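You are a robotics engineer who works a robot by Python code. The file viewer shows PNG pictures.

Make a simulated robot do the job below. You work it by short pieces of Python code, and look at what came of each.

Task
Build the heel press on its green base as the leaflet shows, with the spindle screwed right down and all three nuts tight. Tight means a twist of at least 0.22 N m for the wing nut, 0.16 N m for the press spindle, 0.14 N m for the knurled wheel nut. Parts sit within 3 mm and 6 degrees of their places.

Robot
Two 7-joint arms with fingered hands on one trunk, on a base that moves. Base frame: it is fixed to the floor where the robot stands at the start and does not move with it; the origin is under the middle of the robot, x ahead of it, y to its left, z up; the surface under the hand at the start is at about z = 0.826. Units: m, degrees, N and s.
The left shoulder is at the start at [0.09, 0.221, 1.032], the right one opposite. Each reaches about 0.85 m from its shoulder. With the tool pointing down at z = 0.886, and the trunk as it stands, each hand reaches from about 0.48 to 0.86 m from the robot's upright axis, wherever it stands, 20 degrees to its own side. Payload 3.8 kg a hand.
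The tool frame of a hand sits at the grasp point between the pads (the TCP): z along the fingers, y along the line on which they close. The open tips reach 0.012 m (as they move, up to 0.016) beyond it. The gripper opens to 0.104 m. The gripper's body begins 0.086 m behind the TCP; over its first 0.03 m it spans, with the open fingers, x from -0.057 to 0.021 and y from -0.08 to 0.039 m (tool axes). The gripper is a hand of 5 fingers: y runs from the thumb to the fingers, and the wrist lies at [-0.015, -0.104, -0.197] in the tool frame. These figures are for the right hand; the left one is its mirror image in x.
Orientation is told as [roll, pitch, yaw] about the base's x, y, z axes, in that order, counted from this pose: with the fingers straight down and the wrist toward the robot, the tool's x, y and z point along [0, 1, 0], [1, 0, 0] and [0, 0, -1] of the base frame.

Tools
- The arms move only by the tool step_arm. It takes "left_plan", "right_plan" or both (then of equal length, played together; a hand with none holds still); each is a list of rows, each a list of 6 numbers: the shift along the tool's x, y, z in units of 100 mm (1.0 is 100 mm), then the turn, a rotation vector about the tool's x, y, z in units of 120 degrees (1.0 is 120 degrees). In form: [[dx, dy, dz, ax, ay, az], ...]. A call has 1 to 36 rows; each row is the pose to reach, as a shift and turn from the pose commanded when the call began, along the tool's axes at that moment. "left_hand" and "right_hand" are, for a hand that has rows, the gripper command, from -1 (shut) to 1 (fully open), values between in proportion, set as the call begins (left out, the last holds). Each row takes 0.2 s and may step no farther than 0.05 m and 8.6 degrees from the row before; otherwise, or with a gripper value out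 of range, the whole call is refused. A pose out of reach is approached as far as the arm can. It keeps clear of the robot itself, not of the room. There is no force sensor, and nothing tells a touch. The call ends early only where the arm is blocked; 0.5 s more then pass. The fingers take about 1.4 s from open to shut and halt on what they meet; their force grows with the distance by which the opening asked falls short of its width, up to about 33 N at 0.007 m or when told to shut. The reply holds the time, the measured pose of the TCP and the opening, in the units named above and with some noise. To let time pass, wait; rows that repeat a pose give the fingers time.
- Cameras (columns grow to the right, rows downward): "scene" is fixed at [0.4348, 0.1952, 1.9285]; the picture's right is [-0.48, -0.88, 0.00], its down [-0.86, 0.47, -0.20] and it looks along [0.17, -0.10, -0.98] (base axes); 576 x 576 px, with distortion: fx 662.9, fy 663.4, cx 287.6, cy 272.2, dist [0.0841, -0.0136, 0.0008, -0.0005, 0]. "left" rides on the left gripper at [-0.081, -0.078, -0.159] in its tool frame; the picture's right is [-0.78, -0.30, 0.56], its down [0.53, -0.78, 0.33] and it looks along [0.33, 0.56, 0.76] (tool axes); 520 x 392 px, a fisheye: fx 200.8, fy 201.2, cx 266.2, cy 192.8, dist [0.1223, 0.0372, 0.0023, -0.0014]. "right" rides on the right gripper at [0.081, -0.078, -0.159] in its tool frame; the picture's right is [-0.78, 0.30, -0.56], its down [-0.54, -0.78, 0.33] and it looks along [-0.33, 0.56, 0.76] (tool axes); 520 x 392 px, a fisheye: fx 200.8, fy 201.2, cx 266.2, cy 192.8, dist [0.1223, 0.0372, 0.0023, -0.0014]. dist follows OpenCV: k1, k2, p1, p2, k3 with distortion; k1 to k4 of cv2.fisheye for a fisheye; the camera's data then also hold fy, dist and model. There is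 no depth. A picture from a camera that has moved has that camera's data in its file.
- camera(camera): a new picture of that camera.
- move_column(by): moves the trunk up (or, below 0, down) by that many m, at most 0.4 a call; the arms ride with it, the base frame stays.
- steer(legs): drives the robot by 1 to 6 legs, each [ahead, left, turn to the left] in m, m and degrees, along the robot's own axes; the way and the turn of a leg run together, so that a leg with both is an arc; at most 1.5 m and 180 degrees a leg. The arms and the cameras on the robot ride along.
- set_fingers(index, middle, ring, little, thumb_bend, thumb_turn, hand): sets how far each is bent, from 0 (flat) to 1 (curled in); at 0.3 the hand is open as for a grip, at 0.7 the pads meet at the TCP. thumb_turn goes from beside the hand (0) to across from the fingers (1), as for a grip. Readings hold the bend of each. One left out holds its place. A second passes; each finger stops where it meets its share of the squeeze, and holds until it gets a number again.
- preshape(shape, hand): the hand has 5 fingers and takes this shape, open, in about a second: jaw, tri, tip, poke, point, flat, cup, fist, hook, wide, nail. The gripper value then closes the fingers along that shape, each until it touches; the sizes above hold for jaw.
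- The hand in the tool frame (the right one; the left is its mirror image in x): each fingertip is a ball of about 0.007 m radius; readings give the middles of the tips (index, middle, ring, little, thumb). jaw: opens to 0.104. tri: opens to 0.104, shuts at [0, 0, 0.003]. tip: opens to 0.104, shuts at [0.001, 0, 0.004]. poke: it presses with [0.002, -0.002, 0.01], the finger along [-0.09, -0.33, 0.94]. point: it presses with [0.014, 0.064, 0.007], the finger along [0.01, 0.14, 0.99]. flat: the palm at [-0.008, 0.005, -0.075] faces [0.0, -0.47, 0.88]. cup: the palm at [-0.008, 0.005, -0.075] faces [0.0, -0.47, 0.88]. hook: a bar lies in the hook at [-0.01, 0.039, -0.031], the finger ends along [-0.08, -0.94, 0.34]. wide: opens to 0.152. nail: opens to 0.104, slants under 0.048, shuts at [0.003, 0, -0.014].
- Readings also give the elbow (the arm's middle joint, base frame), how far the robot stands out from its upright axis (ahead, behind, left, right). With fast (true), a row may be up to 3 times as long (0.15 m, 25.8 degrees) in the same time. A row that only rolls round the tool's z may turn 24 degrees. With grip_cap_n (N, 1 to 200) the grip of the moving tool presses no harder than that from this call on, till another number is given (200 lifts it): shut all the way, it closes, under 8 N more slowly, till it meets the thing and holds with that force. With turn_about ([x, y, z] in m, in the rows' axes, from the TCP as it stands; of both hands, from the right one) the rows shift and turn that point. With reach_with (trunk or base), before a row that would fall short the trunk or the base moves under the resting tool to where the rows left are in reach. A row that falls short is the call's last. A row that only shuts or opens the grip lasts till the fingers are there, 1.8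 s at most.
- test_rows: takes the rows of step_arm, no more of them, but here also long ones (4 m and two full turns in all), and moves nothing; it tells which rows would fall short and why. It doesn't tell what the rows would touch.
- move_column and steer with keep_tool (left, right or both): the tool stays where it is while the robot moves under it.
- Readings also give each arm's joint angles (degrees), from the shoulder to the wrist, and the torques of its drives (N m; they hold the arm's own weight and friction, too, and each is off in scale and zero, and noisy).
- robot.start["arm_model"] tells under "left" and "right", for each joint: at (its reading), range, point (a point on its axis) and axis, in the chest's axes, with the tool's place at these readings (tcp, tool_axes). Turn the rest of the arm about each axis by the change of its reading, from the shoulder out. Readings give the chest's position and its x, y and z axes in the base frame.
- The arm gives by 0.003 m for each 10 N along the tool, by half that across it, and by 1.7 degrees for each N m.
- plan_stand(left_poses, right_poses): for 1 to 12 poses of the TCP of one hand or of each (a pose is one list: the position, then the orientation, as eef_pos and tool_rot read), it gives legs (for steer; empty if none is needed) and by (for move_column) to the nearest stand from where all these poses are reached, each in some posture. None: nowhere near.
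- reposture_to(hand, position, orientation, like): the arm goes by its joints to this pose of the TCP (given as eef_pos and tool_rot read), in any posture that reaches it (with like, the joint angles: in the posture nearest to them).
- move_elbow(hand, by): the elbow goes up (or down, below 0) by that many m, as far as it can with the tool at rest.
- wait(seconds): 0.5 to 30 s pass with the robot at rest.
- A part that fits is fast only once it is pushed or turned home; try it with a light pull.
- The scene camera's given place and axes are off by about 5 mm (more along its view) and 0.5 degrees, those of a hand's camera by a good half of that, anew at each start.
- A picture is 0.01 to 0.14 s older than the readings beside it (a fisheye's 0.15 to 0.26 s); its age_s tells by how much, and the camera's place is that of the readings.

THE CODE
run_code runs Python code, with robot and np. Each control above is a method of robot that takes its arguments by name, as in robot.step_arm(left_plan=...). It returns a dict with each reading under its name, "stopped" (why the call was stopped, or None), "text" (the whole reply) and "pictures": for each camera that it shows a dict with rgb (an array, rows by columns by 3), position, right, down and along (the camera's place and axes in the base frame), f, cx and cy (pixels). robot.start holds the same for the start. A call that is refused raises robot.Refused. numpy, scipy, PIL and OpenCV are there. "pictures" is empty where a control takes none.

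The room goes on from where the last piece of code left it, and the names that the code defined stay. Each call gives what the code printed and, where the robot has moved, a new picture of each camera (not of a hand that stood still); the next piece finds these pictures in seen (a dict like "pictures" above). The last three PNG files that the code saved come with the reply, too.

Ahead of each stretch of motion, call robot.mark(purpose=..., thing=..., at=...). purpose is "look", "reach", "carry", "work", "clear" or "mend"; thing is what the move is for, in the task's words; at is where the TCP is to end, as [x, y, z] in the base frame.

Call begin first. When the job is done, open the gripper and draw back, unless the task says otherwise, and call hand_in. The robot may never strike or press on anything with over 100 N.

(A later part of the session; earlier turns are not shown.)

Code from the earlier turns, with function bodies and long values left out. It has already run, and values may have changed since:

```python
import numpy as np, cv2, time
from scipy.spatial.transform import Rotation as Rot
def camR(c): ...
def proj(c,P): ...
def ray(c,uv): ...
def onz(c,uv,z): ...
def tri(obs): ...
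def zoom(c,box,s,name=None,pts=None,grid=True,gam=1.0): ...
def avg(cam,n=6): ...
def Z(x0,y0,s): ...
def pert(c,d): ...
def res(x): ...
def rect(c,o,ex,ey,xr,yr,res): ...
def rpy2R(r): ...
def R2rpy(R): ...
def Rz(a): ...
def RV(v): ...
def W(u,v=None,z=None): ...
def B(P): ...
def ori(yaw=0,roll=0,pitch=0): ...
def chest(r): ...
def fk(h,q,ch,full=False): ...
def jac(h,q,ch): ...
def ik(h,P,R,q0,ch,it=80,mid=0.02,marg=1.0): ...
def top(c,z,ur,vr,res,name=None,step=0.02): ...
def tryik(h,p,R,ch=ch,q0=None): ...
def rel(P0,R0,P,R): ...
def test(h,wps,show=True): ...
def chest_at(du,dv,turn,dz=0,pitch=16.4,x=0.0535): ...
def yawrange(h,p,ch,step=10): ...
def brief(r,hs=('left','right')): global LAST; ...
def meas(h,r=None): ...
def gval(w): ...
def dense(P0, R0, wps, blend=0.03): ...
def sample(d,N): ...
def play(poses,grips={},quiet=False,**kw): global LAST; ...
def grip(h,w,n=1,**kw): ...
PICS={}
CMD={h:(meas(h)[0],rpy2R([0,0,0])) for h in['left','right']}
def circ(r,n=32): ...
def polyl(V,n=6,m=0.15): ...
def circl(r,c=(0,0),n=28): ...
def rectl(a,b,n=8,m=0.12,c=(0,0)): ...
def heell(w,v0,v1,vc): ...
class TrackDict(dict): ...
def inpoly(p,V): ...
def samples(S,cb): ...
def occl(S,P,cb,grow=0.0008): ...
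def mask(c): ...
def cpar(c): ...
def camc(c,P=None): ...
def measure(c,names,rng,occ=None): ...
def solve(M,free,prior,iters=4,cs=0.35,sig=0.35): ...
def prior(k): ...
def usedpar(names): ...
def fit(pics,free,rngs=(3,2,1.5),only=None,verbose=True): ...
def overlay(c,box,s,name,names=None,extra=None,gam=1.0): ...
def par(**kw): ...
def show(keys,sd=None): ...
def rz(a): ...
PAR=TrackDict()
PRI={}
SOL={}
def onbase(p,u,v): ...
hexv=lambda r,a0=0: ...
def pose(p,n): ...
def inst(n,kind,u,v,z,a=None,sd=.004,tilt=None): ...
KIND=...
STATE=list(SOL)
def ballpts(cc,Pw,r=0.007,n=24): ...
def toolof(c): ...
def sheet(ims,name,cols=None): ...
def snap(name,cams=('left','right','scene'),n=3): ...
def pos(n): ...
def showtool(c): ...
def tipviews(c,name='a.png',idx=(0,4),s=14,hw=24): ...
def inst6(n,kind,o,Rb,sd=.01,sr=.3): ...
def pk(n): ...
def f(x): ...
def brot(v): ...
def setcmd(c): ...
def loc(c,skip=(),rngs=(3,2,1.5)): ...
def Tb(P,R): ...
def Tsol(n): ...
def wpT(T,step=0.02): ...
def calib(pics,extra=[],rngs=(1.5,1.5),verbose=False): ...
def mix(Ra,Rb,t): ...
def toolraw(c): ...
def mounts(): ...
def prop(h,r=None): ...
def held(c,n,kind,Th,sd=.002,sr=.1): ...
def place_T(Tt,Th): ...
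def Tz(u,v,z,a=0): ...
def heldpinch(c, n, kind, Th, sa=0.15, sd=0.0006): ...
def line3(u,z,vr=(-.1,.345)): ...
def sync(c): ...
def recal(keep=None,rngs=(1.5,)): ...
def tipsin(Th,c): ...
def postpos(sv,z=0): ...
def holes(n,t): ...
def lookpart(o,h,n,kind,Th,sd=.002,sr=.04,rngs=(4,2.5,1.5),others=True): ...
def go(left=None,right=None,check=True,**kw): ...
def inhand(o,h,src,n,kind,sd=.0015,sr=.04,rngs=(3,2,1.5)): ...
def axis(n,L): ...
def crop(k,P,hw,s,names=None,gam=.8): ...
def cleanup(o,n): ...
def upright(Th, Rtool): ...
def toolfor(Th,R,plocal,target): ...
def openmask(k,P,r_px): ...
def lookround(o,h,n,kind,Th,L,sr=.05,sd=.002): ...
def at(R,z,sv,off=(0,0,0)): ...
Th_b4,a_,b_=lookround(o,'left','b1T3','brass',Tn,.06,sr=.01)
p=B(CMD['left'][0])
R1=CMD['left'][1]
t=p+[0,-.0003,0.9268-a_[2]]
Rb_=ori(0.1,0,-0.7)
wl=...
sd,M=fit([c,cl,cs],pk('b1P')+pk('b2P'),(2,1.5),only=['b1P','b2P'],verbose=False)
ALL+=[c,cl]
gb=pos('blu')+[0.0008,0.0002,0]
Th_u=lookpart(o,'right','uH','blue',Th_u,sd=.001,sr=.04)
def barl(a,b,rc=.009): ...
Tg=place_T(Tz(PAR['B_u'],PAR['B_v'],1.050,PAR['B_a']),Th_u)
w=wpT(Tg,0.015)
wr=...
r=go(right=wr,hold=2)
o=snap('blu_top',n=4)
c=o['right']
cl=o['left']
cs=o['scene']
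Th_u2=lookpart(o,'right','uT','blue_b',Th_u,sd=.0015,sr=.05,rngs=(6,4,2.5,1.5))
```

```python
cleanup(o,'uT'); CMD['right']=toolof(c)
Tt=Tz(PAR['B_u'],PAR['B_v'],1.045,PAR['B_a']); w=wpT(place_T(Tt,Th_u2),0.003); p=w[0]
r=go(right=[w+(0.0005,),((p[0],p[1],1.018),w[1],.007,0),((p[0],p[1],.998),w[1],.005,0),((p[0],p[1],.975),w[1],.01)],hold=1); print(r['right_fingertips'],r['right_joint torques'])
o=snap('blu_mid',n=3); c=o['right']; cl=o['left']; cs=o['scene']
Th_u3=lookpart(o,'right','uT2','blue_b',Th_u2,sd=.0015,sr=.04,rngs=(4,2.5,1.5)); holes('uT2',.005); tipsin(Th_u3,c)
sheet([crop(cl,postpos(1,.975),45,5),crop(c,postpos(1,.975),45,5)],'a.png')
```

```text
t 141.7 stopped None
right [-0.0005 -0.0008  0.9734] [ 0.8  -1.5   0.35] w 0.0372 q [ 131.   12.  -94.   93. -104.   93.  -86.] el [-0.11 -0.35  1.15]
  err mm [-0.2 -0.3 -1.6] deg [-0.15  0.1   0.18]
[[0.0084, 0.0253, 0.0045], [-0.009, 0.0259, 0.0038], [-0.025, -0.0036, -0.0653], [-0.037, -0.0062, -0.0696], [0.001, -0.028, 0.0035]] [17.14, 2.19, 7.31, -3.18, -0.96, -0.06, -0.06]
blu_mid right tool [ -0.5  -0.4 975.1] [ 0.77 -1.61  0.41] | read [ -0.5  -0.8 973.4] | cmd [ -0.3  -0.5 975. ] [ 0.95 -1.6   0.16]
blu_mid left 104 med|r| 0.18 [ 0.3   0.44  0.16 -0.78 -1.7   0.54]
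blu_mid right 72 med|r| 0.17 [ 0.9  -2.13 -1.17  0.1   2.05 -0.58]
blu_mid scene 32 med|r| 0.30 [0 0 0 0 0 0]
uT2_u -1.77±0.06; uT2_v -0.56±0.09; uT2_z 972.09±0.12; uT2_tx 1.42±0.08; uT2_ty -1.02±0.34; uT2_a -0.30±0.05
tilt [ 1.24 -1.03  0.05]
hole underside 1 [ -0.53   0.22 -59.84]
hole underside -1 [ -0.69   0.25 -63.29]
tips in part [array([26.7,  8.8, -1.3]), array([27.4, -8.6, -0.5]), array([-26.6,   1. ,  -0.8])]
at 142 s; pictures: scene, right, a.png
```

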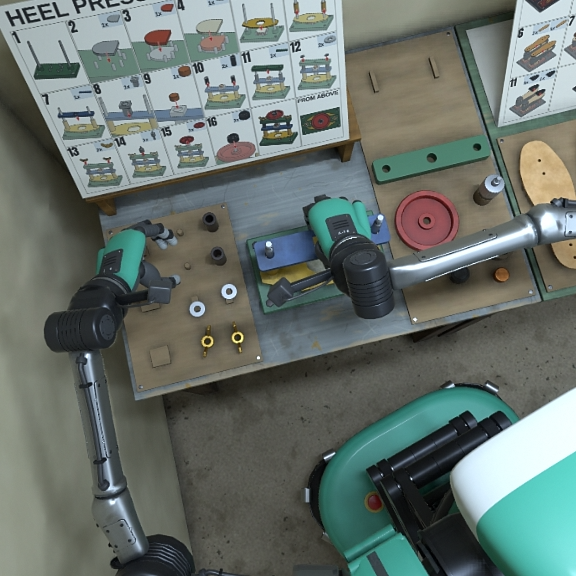

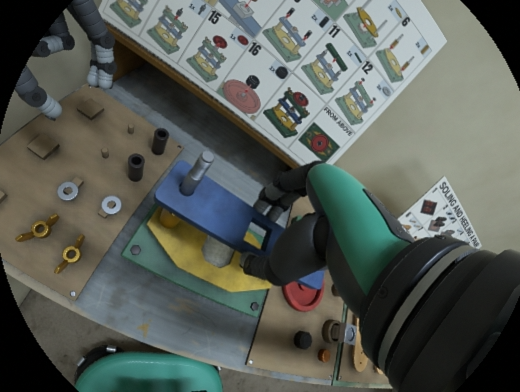

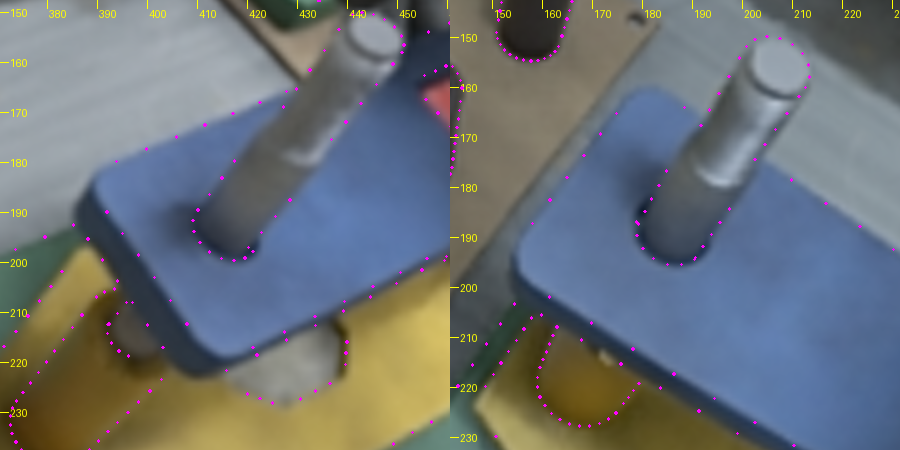

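```python
cleanup(o,'uT2'); p=B(CMD['right'][0])+[0.0003,-0.0002,0]; R1=brot([-.6,.4,0])@CMD['right'][1]
r=go(right=[((p[0],p[1],.952),R1,.012,0),((p[0],p[1],.9412),R1,.005)]); print(r['right_joint torques'])
robot.mark(purpose='clear',thing='blue bar',at=list(W(0,-.02,1.03)))
r=grip('right',0.062,n=2)
inst('bluP','blue',PAR['B_u'],PAR['B_v'],.938,a=PAR['B_a'],sd=.002); STATE.append('bluP')
o=snap('blu_dn',n=3); c=o['right']; cl=o['left']; cs=o['scene']; loc(c,['bluP']); loc(cl,['bluP'])
sd,M=fit([c,cl,cs],pk('bluP'),(3,2,1.5),only=['bluP']); show(pk('bluP'),sd)
PR=[((-.047,-.3,.875),ori()),((-.095,-.291,.838),ori()),((.127,-.231,.84),ori()),((0,0,1.06),ori()),((-.077,-.224,.84),ori())]
PL=[((.104,.16,.86),ori(20)),((-.09,.16,.84),ori()),((0,-.08,1.07),ori()),((0,.08,1.07),ori())]
print(robot.plan_stand(left_poses=[list(W(p))+list(R2rpy(R)) for p,R in PL],right_poses=[list(W(p))+list(R2rpy(R)) for p,R in PR])['text'])
for p,R in PR[:2]: print(test('right',[((0,0,1.05),R),((p[0],p[1],1.0),R),(p,R)],False)['text'][:400])
```

```text
t 143.2 stopped None
right [ 0.0007 -0.0009  0.9415] [ 0.3  -1.4   0.45] w 0.0373 q [ 129.   12.  -96.   95. -106.   91.  -84.] el [-0.1  -0.35  1.14]
  err mm [ 0.7 -0.2  0.3] deg [-0.05 -0.2   0.27]
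[16.68, 2.89, 6.75, -3.17, -0.81, 0.22, -0.1]
t 145.0 stopped None
right [ 0.0011 -0.0008  0.941 ] [ 0.3  -1.4   0.35] w 0.0632 q [ 129.   12.  -96.   95. -106.   91.  -84.] el [-0.1  -0.35  1.14]
  err mm [ 1.1 -0.1 -0.2] deg [-0.05 -0.2   0.17]
blu_dn right 487 med|r| 0.17 [-0.82  0.03  0.1   0.85  2.17 -1.66]
blu_dn right tool [  0.5  -0.5 941.1] [ 0.18 -1.49  0.38] | read [  1.1  -0.8 941. ] | cmd [ -0.   -0.7 941.2] [ 0.35 -1.2   0.18]
blu_dn left 494 med|r| 0.15 [ 0.1   0.14  0.37 -1.28 -1.22  1.1 ]
blu_dn left tool [ 26.3 224.8 960.4] [-24.95   0.37   0.09] | read [ 26.2 225.1 959.6] | cmd [ 25.8 224.6 959.7] [-24.97   0.32   0.08]
blu_dn right 57 med|r| 0.14 [-0.82  0.03  0.1   0.85  2.17 -1.66]
blu_dn left 73 med|r| 0.20 [ 0.1   0.14  0.37 -1.28 -1.22  1.1 ]
blu_dn scene 23 med|r| 0.16 [0 0 0 0 0 0]
bluP_u -1.12±0.08; bluP_v -0.71±0.10; bluP_z 939.17±0.16; bluP_a 0.40±0.06
legs: [[0.0, 0.15, 0.0], [0.0, 0.0, -15.0]]
by: 0.0
right hand would fall short: row 3 (row 3: joint 4 at its end (1 is at the shoulder); short by 0.053 m and 0.0 degrees; the last pose is in reach with the trunk moved by 0.05 m; with reach_with the robot looks for a place from which the rows are in reach)
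right fingertips at the last pose, as now bent (base frame): [[0.537, -0.245, 0.869], [0.532, -0.262, 0.869], [0.485, -0.266, 0.929], [0.48, -0.
right hand would fall short: row 3 (row 3: joint 4 at its end (1 is at the shoulder); short by 0.161 m and 0.0 degrees; the last pose is in reach with the trunk moved by 0.1 m; with reach_with the robot looks for a place from which the rows are in reach)
right fingertips at the last pose, as now bent (base frame): [[0.493, -0.223, 0.832], [0.488, -0.241, 0.832], [0.441, -0.244, 0.892], [0.437, -0.
at 145 s; pictures: scene, right
```

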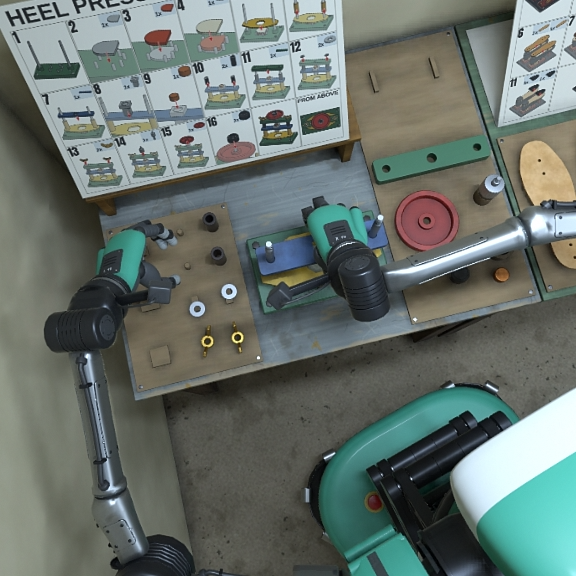

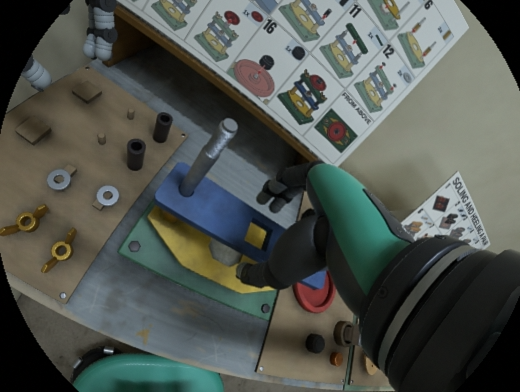

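```python
PAR['ut']=.012; PRI['ut']=(.012,.0005); PAR['et']=.02; PRI['et']=(.02,.0005)
ALL+=[c,cl]; sync(c); sync(cl)
robot.mark(purpose='reach',thing='ram',at=list(W(pos('ram'))))
wr=[((0,-.001,1.03),ori(),.04,.025),((-0.01,-.13,1.045),ori(),.045,.05),((-0.03,-.27,0.99),ori(),.04)]
wl=[((-0.03,.215,.96),ori(0,-25),.02)]
r=go(right=wr,left=wl)
r=robot.move_column(by=0.1,keep_tool='both'); brief(r); print(r['chest position'],r['chest axes'],r['trunk travel left (down, up)'],r['text'][:200])
```

```text
t 147.4 stopped None
left [-0.031   0.2139  0.9598] [-25.2   -0.3    0.25] w 0.0406 q [ 99.  72. -65.  97. 105. -67.  17.] el [-0.45  0.33  1.03]
right [-0.0319 -0.2712  0.9889] [ 0.4   0.2  -0.05] w 0.0634 q [ 135.   67.  -87.  134.  -98.   98. -100.] el [-0.18 -0.6   1.1 ]
  err mm [-1.  -1.1 -0.2] deg [-0.2  -0.3   0.25]
  err mm [-1.9 -1.2 -1.1] deg [ 0.4   0.2  -0.05]
t 149.6 stopped None
left [-0.0309  0.2151  0.9589] [-24.9   -0.2    0.15] w 0.0406 q [ 84.  68. -75.  90. 105. -53.   8.] el [-0.46  0.31  1.12]
right [-0.0308 -0.2714  0.9881] [ 0.2   0.3  -0.15] w 0.0634 q [ 118.   66. -103.  134. -117.   84.  -95.] el [-0.21 -0.61  1.19]
[0.0842, -0.0199, 1.1516] [[0.9901, 0.0, -0.1406], [0.0001, 1.0, 0.0], [0.1406, 0.0, 0.9901]] [-0.225, 0.231] t: 149.6
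left_eef_pos: [0.6499, 0.2494, 0.9589]
left_tool_rot: [-24.9, -0.2, -15.3]
left_width: 0.0406
left_shape: tri
left_bend: [0.54, 0.54, 0.95, 0.96, 0.54, 1.0]
left_fingertips: [[-0.0091, 0.0286
at 150 s; pictures: scene, right, left
```

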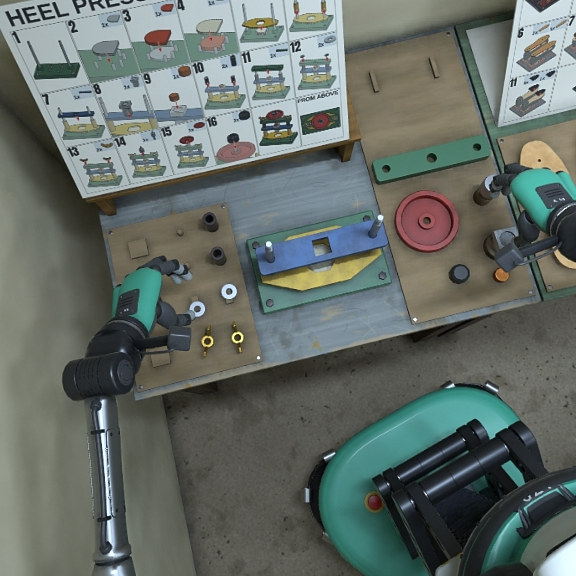

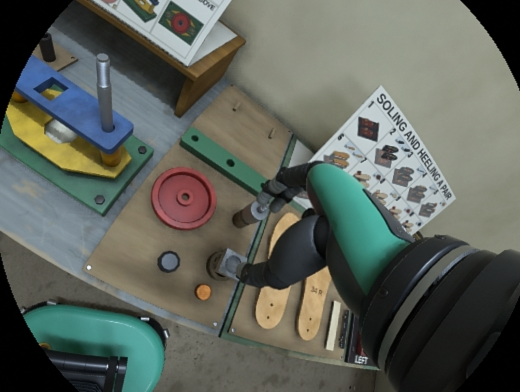

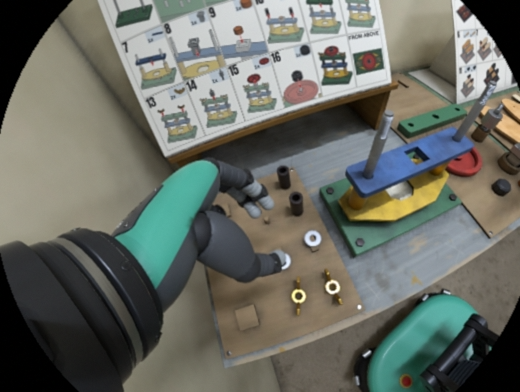

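```python
o=snap('ram_h',n=5); c=o['right']; cl=o['left']; cs=o['scene']; loc(c); loc(cl); ALL+=[c,cl]
ks=[c,PICS['br1_h','right'],PICS['br1_mid','left'],cl,PICS['yel_h','scene'],PICS['blu_dn','right']]
def zc(k,P,hw,s,gam=.7,pts=None):
    uv=proj(camc(k),W(P)).round().astype(int); return zoom(k,(uv[0]-hw,uv[1]-hw,uv[0]+hw,uv[1]+hw),s,gam=gam,pts=pts),(uv[0]-hw,uv[1]-hw,s)
z_=[zc(k,[-.02,-.28,.86],56,8) for k in(c,PICS['br1_mid','left'])]; print([z[1] for z in z_]); sheet([z[0] for z in z_],'a.png')
z_=[zc(k,[-.02,-.28,.86],56,8) for k in(PICS['yel_h','scene'],PICS['br1_h','right'])]; print([z[1] for z in z_]); sheet([z[0] for z in z_],'b.png')
```

```text
ram_h right 456 med|r| 0.15 [ 0.14 -1.6   0.04  1.97  1.07 -1.88]
ram_h right tool [ -31.5 -270.1  988.7] [ 0.2   0.05 -0.17] | read [ -30.8 -271.4  988.1] | cmd [ -30. -270.  990.] [ 0.  0. -0.]
ram_h left 713 med|r| 0.15 [-0.56  0.18 -0.66  0.75 -1.44  0.55]
ram_h left tool [-30.5 214.7 960.4] [-24.67  -0.25   0.1 ] | read [-30.9 215.1 958.9] | cmd [-30. 215. 960.] [-25.   0.  -0.]
[(np.int64(167), np.int64(187), 8), (np.int64(356), np.int64(183), 8)]
[(np.int64(431), np.int64(174), 8), (np.int64(162), np.int64(248), 8)]
at 150 s; pictures: a.png, b.png
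```

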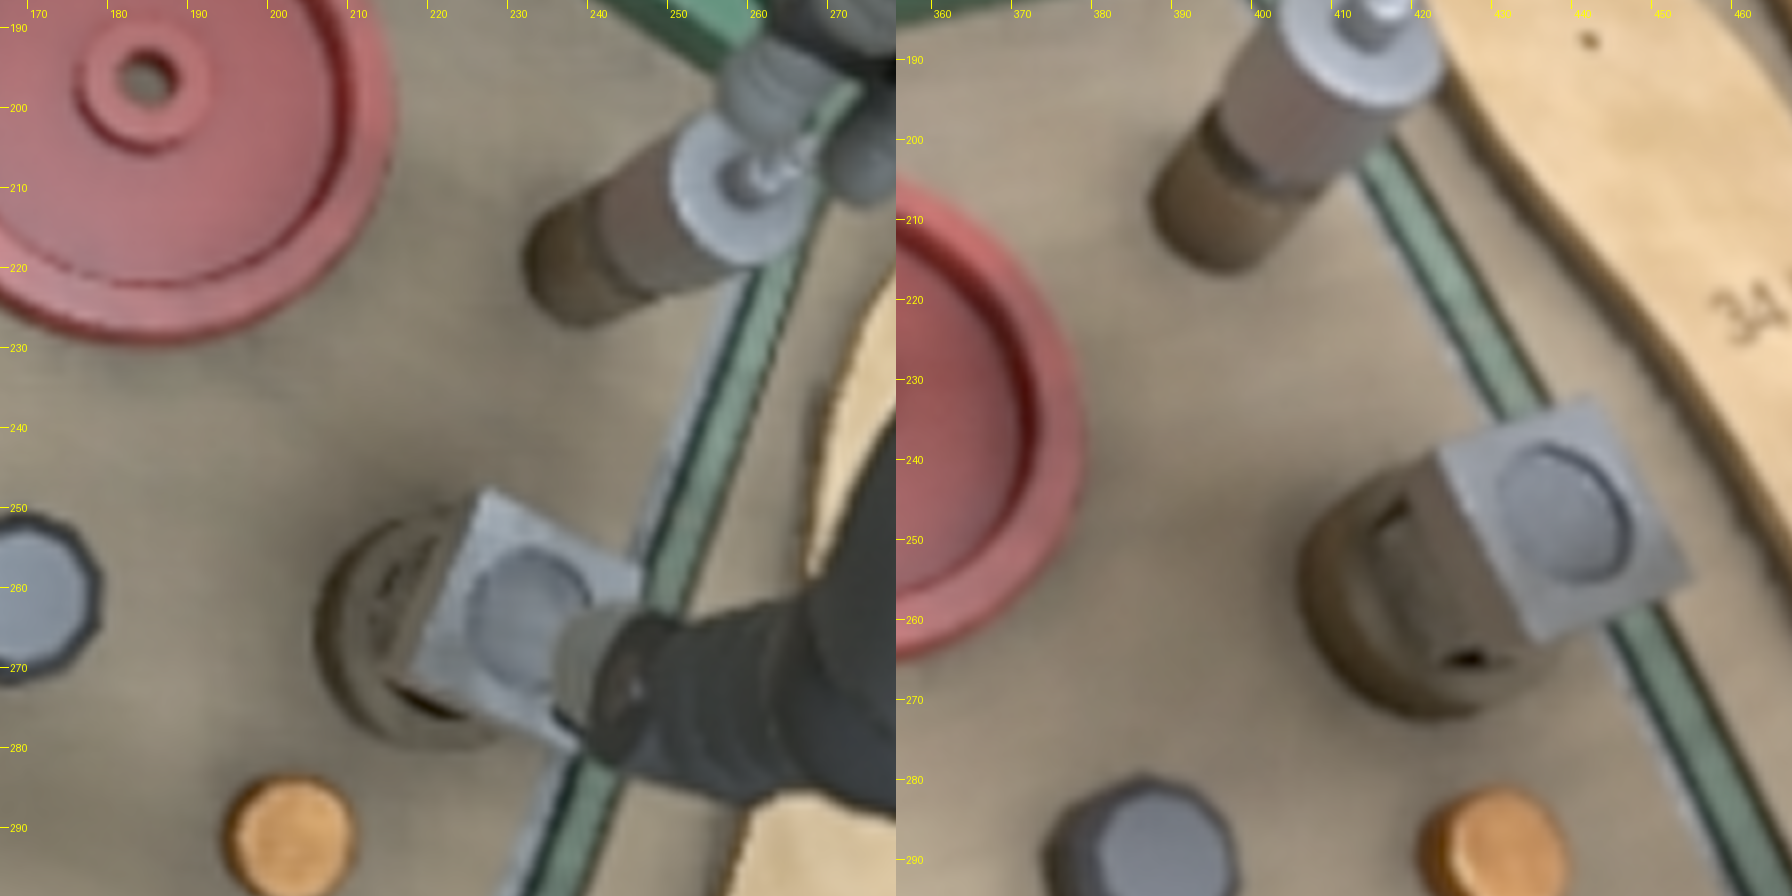

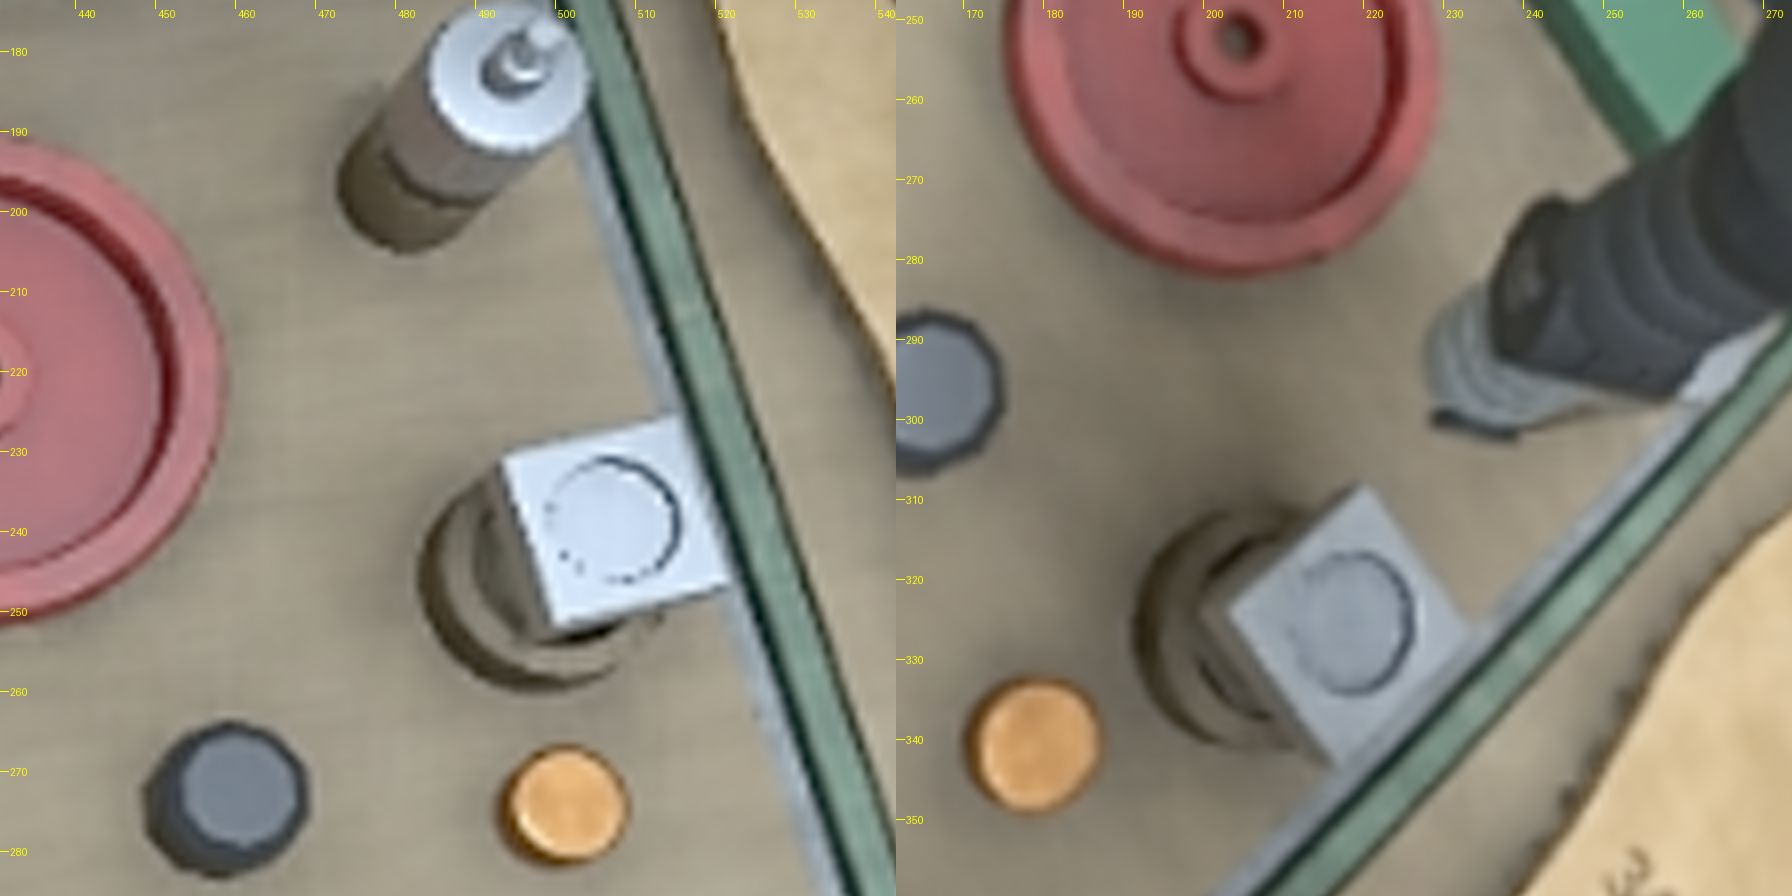

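```python
zA=Z(167,187,8); zB_=Z(356,183,8); zC_=Z(431,174,8); zD=Z(162,248,8)
kA,kB,kC,kD=[camc(k) for k in(c,PICS['br1_mid','left'],PICS['yel_h','scene'],PICS['br1_h','right'])]
def t3(nm,obs): P,e=tri(obs); print(nm,np.round(B(P)*1000,1),[list(x) for x in e]); return B(P)
t3('ram FL top',[(kA,zA(487,486)),(kB,zB_(1436-896,452)),(kC,zC_(501,460)),(kD,zD(1366-896,484))])
t3('ram NL top',[(kA,zA(411,672)),(kB,zB_(1536-896,643)),(kC,zC_(554,629)),(kD,zD(1228-896,610))])
t3('ram NL head bottom',[(kA,zA(384,680)),(kB,zB_(1500-896,660)),(kD,zD(1200-896,610))])
sp=t3('spindle collar top',[(kA,zA(745,188)),(kB,zB_(1361-896,28)),(kC,zC_(509,74))])
t3('spindle tip',[(kA,zA(802,158)),(kC,zC_(547,36))])
og=t3('orange top',[(kA,zA(297,836)),(kB,zB_(1507-896,851)),(kC,zC_(569,801)),(kD,zD(1040-896,745))])
kn=t3('knurl top',[(kB,zB_(1163-896,852)),(kC,zC_(240,790)),(kD,zD(927-896,390))])
par(hRm=.011,rRc=.0125,rSp=.016,hSp=.036,rOg=.012,hOg=.014,rKn=.017,rKt=.0135,hKn=.024)
KIND['ram']=lambda p:dict(z0=-p['hRm'],z1=0,out=rectl(p['qR'],p['qR'],7),holes=[circl(p['rRc'],n=20)],bot=1)
KIND['spin']=lambda p:dict(z0=-p['hSp'],z1=0,out=circl(p['rSp']),r=p['rSp'],sil=8,top=1,bot=1)
KIND['orange']=lambda p:dict(z0=-p['hOg'],z1=0,out=circl(p['rOg']),r=p['rOg'],top=1,bot=1)
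KIND['knurl']=lambda p:dict(z0=-.003,z1=0,out=circl(p['rKt']),r=p['rKt'],top=1)
inst('spn','spin',*sp); inst('org','orange',*og); inst('knl','knurl',*kn); STATE+=['spn','knl']
ks=[c,PICS['br1_h','right'],PICS['br1_mid','left'],PICS['yel_h','scene'],PICS['grey_nest','left'],PICS['yel_done','right'],PICS['br1_top','left'],PICS['yel_top','right'],cl]
for k in ks: k['sol']=list(dict.fromkeys(k['sol']+['spn','knl']))
fr=usedpar(['ram','spn','org','knl']); sd,M=fit(ks,fr,(3,2,1.5),only=['ram','spn','org','knl'],verbose=False); show(fr,sd)
sheet([crop(k,[-.02,-.28,.86],64,7,['ram','spn','org','knl']) for k in(PICS['br1_mid','left'],PICS['yel_h','scene'])],'a.png')
```

```text
ram FL top [ -28.3 -282.5  878.8] [[np.float64(-0.26), np.float64(0.39)], [np.float64(-0.08), np.float64(-0.49)], [np.float64(0.15), np.float64(-0.07)], [np.float64(-0.14), np.float64(-0.12)]]
ram NL top [ -63.6 -283.   878.5] [[np.float64(-0.28), np.float64(0.23)], [np.float64(-0.05), np.float64(-0.02)], [np.float64(0.35), np.float64(-0.49)], [np.float64(-0.31), np.float64(-0.14)]]
ram NL head bottom [ -64.2 -282.7  868. ] [[np.float64(0.14), np.float64(-0.36)], [np.float64(0.08), np.float64(0.4)], [np.float64(0.05), np.float64(0.08)]]
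spindle collar top [  45.  -301.5  895. ] [[np.float64(-0.18), np.float64(-0.21)], [np.float64(0.06), np.float64(0.15)], [np.float64(0.25), np.float64(-0.11)]]
spindle tip [  45.5 -302.5  914.6] [[np.float64(0.16), np.float64(0.09)], [np.float64(-0.18), np.float64(0.03)]]
orange top [ -93.7 -289.5  837. ] [[np.float64(0.16), np.float64(0.24)], [np.float64(-0.08), np.float64(-0.1)], [np.float64(-0.08), np.float64(0.18)], [np.float64(0.13), np.float64(-0.21)]]
knurl top [ -76.1 -223.3  842.4] [[np.float64(-0.05), np.float64(0.83)], [np.float64(-0.15), np.float64(-0.04)], [np.float64(0.75), np.float64(0.0)]]
hOg 13.26±0.34; hRm 13.33±0.24; hSp 38.33±0.36; knl_u -75.63±0.11; knl_v -224.79±0.13; knl_z 842.41±0.31; org_u -94.40±0.08; org_v -288.77±0.15; org_z 837.87±0.31; qR 17.87±0.05; rKt 12.81±0.07; rOg 10.79±0.06; rRc 13.09±0.06; rSp 15.62±0.06; ram_a 0.19±0.29; ram_u -45.53±0.06; ram_v -300.83±0.10; ram_z 877.80±0.17; spn_u 44.57±0.12; spn_v -300.75±0.15; spn_z 895.20±0.23
at 150 s; pictures: a.png
```

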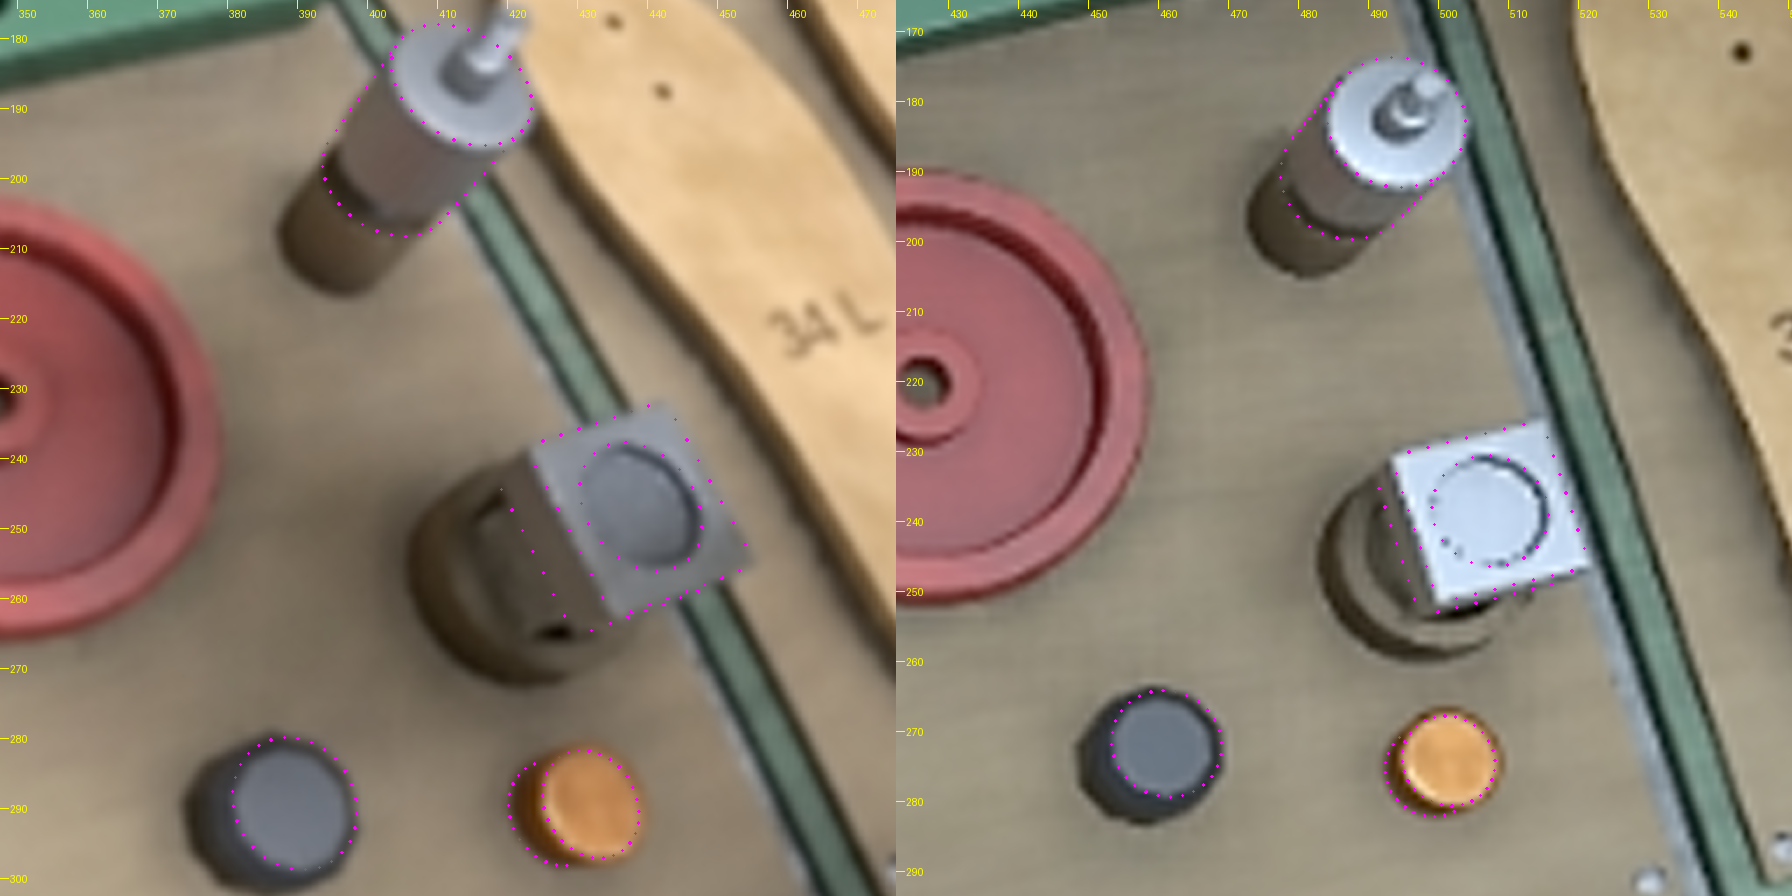

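```python
PAR['hRm']=.012; PRI['hRm']=(.012,.001); PAR['ram_z']=.8782
sync(c); sync(cl); Rr=ori(0.2,0,-0.5); g=pos('ram')+[0.0012,0.0003,0]; g[2]=0.8775
r=go(right=[(g+[0,0,.06],Rr,.04,.02),(g+[0,0,.02],Rr,.025)],rw=0.052,hold=2); 
o=snap('ram_h2',('right',),n=4); c=o['right']; loc(c,['ram'])
sd,M=fit([c],['ram_u','ram_v','ram_a'],(2.5,1.5),only=['ram']); show(pk('ram'),sd); crop(c,pos('ram'),60,5).save('a.png')
```

```text
t 151.0 stopped None
right [-0.0443 -0.3005  0.8973] [ 0.   -0.2   0.45] w 0.0519 q [ 107.   73. -111.  139. -135.   76.  -91.] el [-0.23 -0.63  1.16]
  err mm [ 0.   0.  -0.2] deg [-0.    0.3   0.25]
ram_h2 right 389 med|r| 0.20 [ 0.39 -0.87 -0.53  0.05  0.54 -0.91]
ram_h2 right tool [ -45.1 -299.3  897.6] [ 0.02 -0.32  0.33] | read [ -44.3 -300.5  897.3] | cmd [ -44.3 -300.5  897.5] [ 0.  -0.5  0.2]
ram_h2 right 51 med|r| 0.18 [ 0.39 -0.87 -0.53  0.05  0.54 -0.91]
ram_u -45.75±0.10; ram_v -300.46±0.10; ram_z 878.20; ram_a 0.14±0.62
at 151 s; pictures: scene, right, a.png
```

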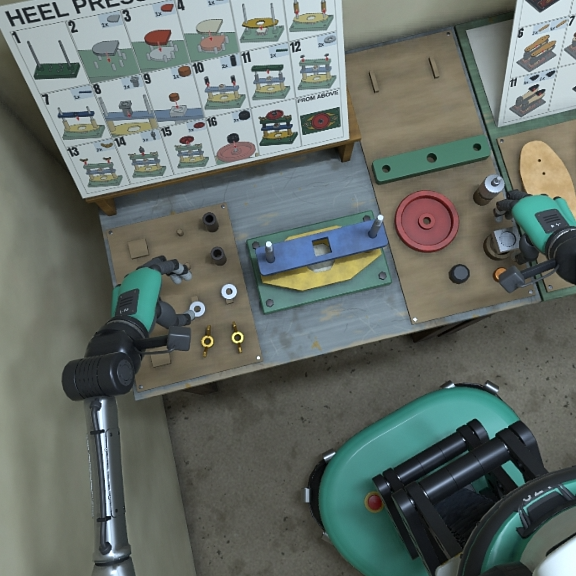

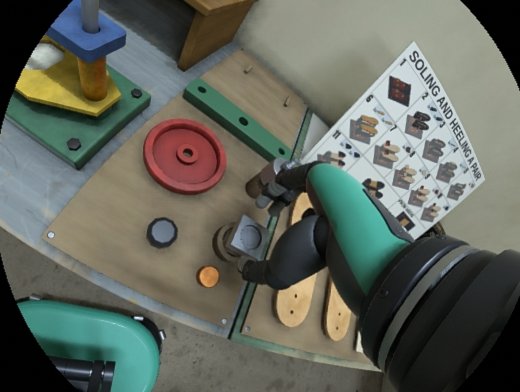

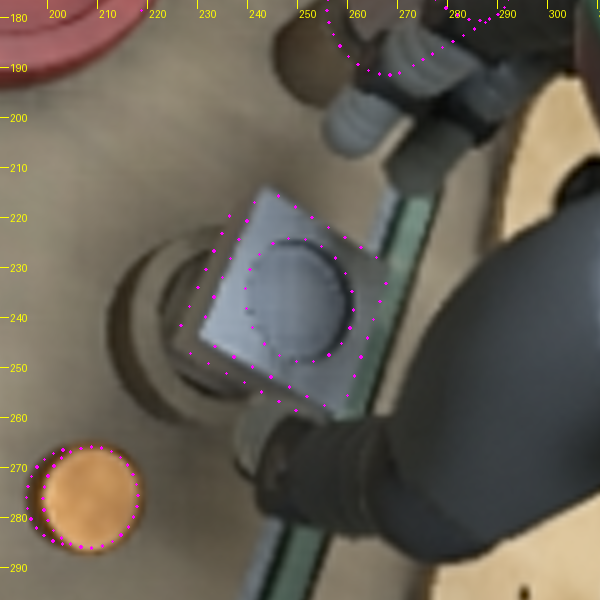

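```python
ALL.append(c); sync(c); g=pos('ram')+[0.0012,0.0003,0]; g[2]=0.8772
r=go(right=[(g,Rr,.008)],quiet=True)
r=grip('right',0.0,n=6,grip_cap_n=10); print(r['right_fingertips'],r['right_joint torques'])
o=snap('ram_g',('right',),n=4); c=o['right']
Th_r=inhand(o,'right','ram','rG','ram',sd=.001,sr=.015); tipsin(Th_r,c); cleanup(o,'rG'); STATE.remove('ram'); CMD['right']=toolof(c)
hole=np.array([PAR['bluP_u'],PAR['bluP_v'],PAR['bluP_z']])
Tg=place_T(Tz(hole[0],hole[1],hole[2]+.054+.008,PAR['bluP_a']),Th_r); w=wpT(Tg,0.015); p=B(CMD['right'][0])
robot.mark(purpose='carry',thing='ram',at=list(W(0,0,.951)))
wr=[(p+[0,0,.035],CMD['right'][1],.012,.008),((-0.035,-.27,1.02),w[1],.045,.05),((-0.01,-.13,1.105),w[1],.045,.04),(w[0]+[0,0,.095],w[1],.04,.03),(w[0]+[0,0,.02],w[1],.03,0),w]
r=go(right=wr,hold=2); print(r['right_fingertips'],r['right_joint torques'])
par(qS=(.012,.001),LRm=(.054,.001))
def shank(n): 
    def f(p):
        S=SOL[n](p); return dict(o=S['o']+S['R']@[0,0,-p['hRm']],R=S['R'],z0=p['hRm']-p['LRm'],z1=0,out=rectl(p['qS'],p['qS'],6),top=0,bot=1,vert=6)
    SOL[n+'s']=f
_samples=samples
def samples(S,cb):
    P,T,ok=_samples(S,cb)
    if S.get('vert'):
        V=S['out'][2]; cl_=S['R'].T@(cb-S['o']); E=np.roll(V,-1,0)-V; fr=((cl_[:2]-V)*np.c_[E[:,1],-E[:,0]]).sum(1)>0; n=S['vert']; zz=S['z0']+(S['z1']-S['z0'])*np.linspace(.08,.92,n)
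        Q=np.vstack([np.c_[np.tile(v,(n,1)),zz] for v in V]); o2=np.repeat(fr|np.roll(fr,1),n)
        P=np.vstack([P,Q@S['R'].T+S['o']]); T=np.vstack([T,np.tile(S['R'][:,2],(len(Q),1))]); ok=np.r_[ok,o2]
    return P,T,ok
o=snap('ram_top',n=4); c=o['right']; cl=o['left']; cs=o['scene']
Th_r2=lookpart(o,'right','rT','ram',Th_r,sd=.0015,sr=.04); shank('rT')
for k in o.values(): k['sol'].append('rTs')
P_=hole+[0,0,.025]; sheet([crop(c,P_,45,8,['rT','rTs','bluP']),crop(cl,P_,45,8,['rT','rTs','bluP'])],'a.png')
```

```text
t 154.6 stopped None
right [-0.0422 -0.3016  0.8769] [ 0.   -0.6   0.25] w 0.0304 q [ 105.   72. -112.  138. -140.   75.  -89.] el [-0.23 -0.63  1.15]
  err mm [ 2.3 -1.4 -0.3] deg [ 0.   -0.1   0.05]
[[0.0081, 0.0216, 0.0043], [-0.0081, 0.0206, 0.0045], [-0.0253, -0.0056, -0.0656], [-0.0367, -0.0056, -0.0708], [-0.0007, -0.0249, 0.0028]] [10.46, -0.12, 5.82, 0.8, -0.52, -0.04, -0.08]
ram_g right tool [ -44.1 -300.1  877.3] [-0.07 -0.81  0.31] | read [ -42.2 -301.6  876.9] | cmd [ -44.6 -300.2  877.2] [ 0.  -0.5  0.2]
ram_g right 34 med|r| 0.24 [ 0.35 -0.35 -1.47  0.65  1.54 -1.1 ]
rG_u -45.74±0.40; rG_v -300.57±0.32; rG_z 878.23±0.76; rG_tx 0.39±0.72; rG_ty -0.19±0.66; rG_a 0.06±0.53
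tips in part [array([23.2,  8.6, -5. ]), array([22.3, -7.6, -5.1]), array([-23.3,  -0.3,  -4. ])]
t 158.8 stopped None
right [ 0.0026 -0.0008  0.9997] [-0.3  -0.2   0.35] w 0.0291 q [ 115.   10. -101.   87. -110.   85.  -86.] el [-0.13 -0.34  1.22]
  err mm [ 2.2 -0.6 -0.6] deg [ 0.16  0.42 -0.17]
[[0.0093, 0.0214, 0.0047], [-0.0088, 0.0214, 0.0047], [-0.0253, -0.0041, -0.0653], [-0.0368, -0.0064, -0.071], [-0.0007, -0.0249, 0.0028]] [19.08, 1.8, 7.76, -2.93, -0.92, 0.07, -0.1]
ram_top right tool [   2.    -1.1 1000.5] [-0.36 -0.42  0.27] | read [  2.6  -0.8 999.7] | cmd [   0.5   -0.2 1000.3] [-0.47 -0.62  0.52]
ram_top left 50 med|r| 0.43 [-0.34  0.07  0.64  0.06  1.27 -0.16]
ram_top right 30 med|r| 0.38 [-0.19  0.94  0.28 -1.61  1.64 -1.01]
ram_top scene 1 med|r| 0.00 [0 0 0 0 0 0]
rT_u 0.49±0.21; rT_v -1.26±0.25; rT_z 1000.48±0.23; rT_tx -0.46±0.50; rT_ty 1.05±0.58; rT_a 0.67±0.81
at 159 s; pictures: scene, right, a.png
```

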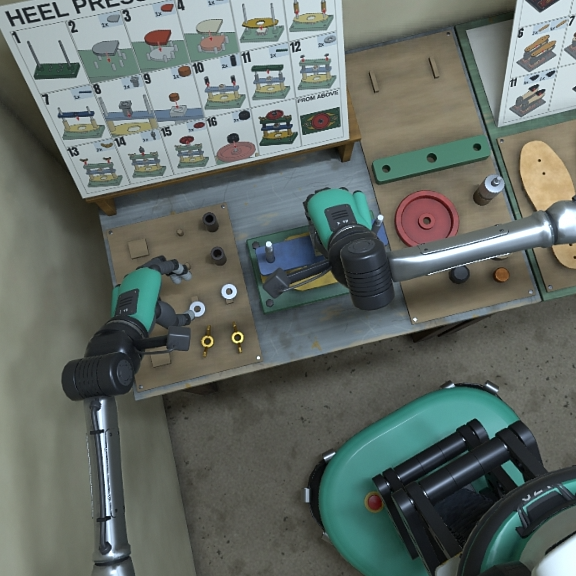

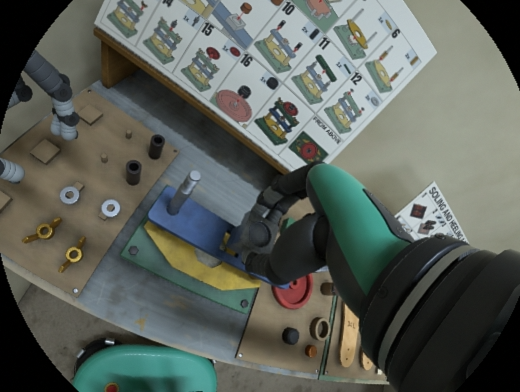

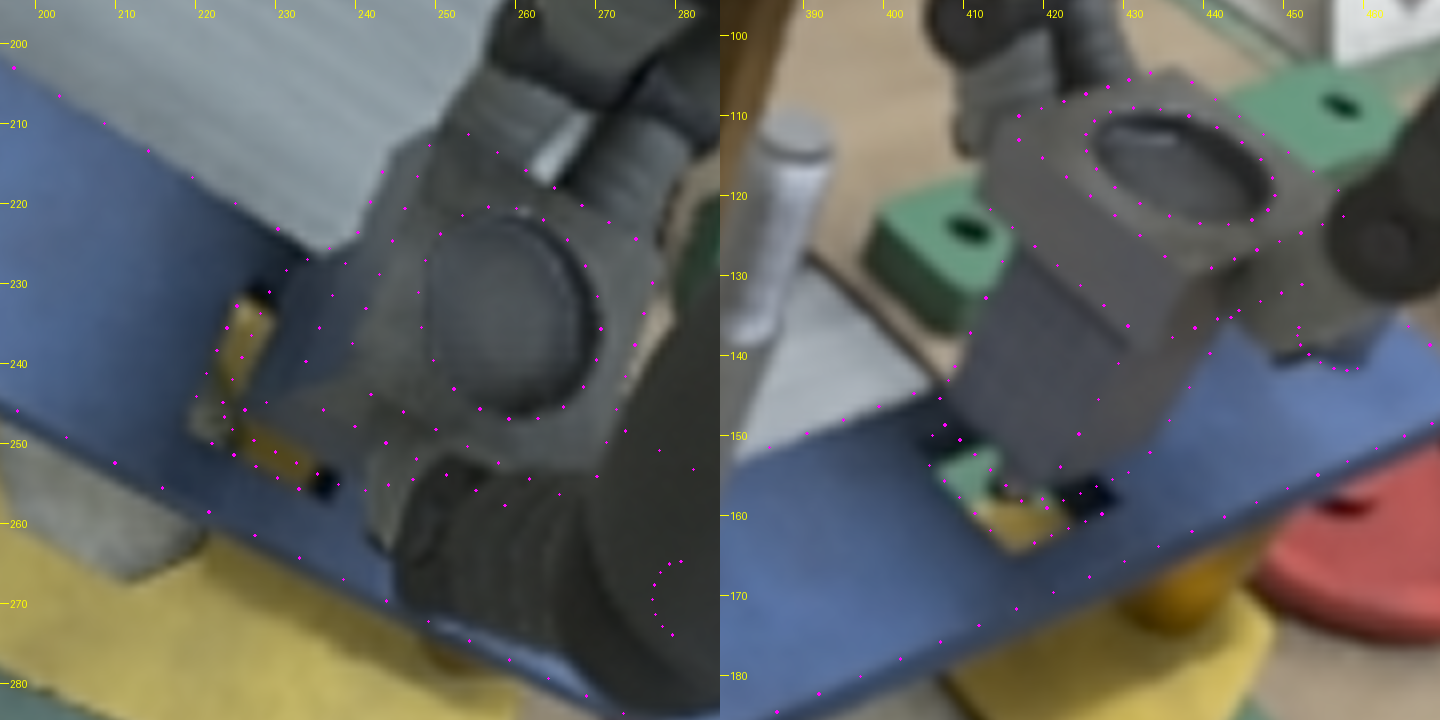

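```python
def zcon(k,P,hw,s,names=None,lo=2,hi=98):
    uv=proj(camc(k),W(P)).round().astype(int); box=(uv[0]-hw,uv[1]-hw,uv[0]+hw,uv[1]+hw); sub=k['rgb'][max(box[1],0):box[3],max(box[0],0):box[2]]
    a,b=np.percentile(sub,[lo,hi]); k2=dict(k,rgb=np.clip((k['rgb']-a)/(b-a)*255,0,255))
    return zoom(k2,box,s) if names is None else overlay(k2,box,s,None,names)
o2=snap('ram_top2',('right','left'),n=10)
for cam in o2: o[cam]['rgb']=(o2[cam]['rgb']*10+o[cam]['rgb']*4)/14; o[cam].pop('sm',None); PICS.pop(('ram_top2',cam))
fr=pk('rT')+['qS','LRm']; sd,M=fit([c,cl],fr,(2.5,2,1.5),only=['rT','rTs']); show(fr,sd); a_,b_=axis('rT',.054); print((b_-hole)*1000, np.degrees(Rot.from_matrix(Tsol('rT')[:3,:3]).as_rotvec()))
P_=hole+[0,0,.022]; sheet([zcon(c,P_,30,12,hi=80),zcon(cl,P_,30,12,hi=75),zcon(c,P_,30,12,['rT','rTs','bluP'],hi=80),zcon(cl,P_,30,12,['rT','rTs','bluP'],hi=75)],'a.png',2)
```

```text
ram_top right 44 med|r| 0.32 [-0.19  0.94  0.28 -1.61  1.64 -1.01]
ram_top left 69 med|r| 0.35 [-0.34  0.07  0.64  0.06  1.27 -0.16]
rT_u 0.51±0.19; rT_v -1.27±0.23; rT_z 1000.41±0.21; rT_tx -1.09±0.35; rT_ty 0.12±0.31; rT_a -0.04±0.70; qS 11.69±0.14; LRm 51.47±0.46
top [   0.51   -1.27 1000.41] bottom [  0.21  -2.2  946.42] tilt(u,v of top) [0.32 0.99]
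[ 1.3333 -1.487   7.2514] [-0.9855  0.3202  0.1181]
at 159 s; pictures: a.png
```

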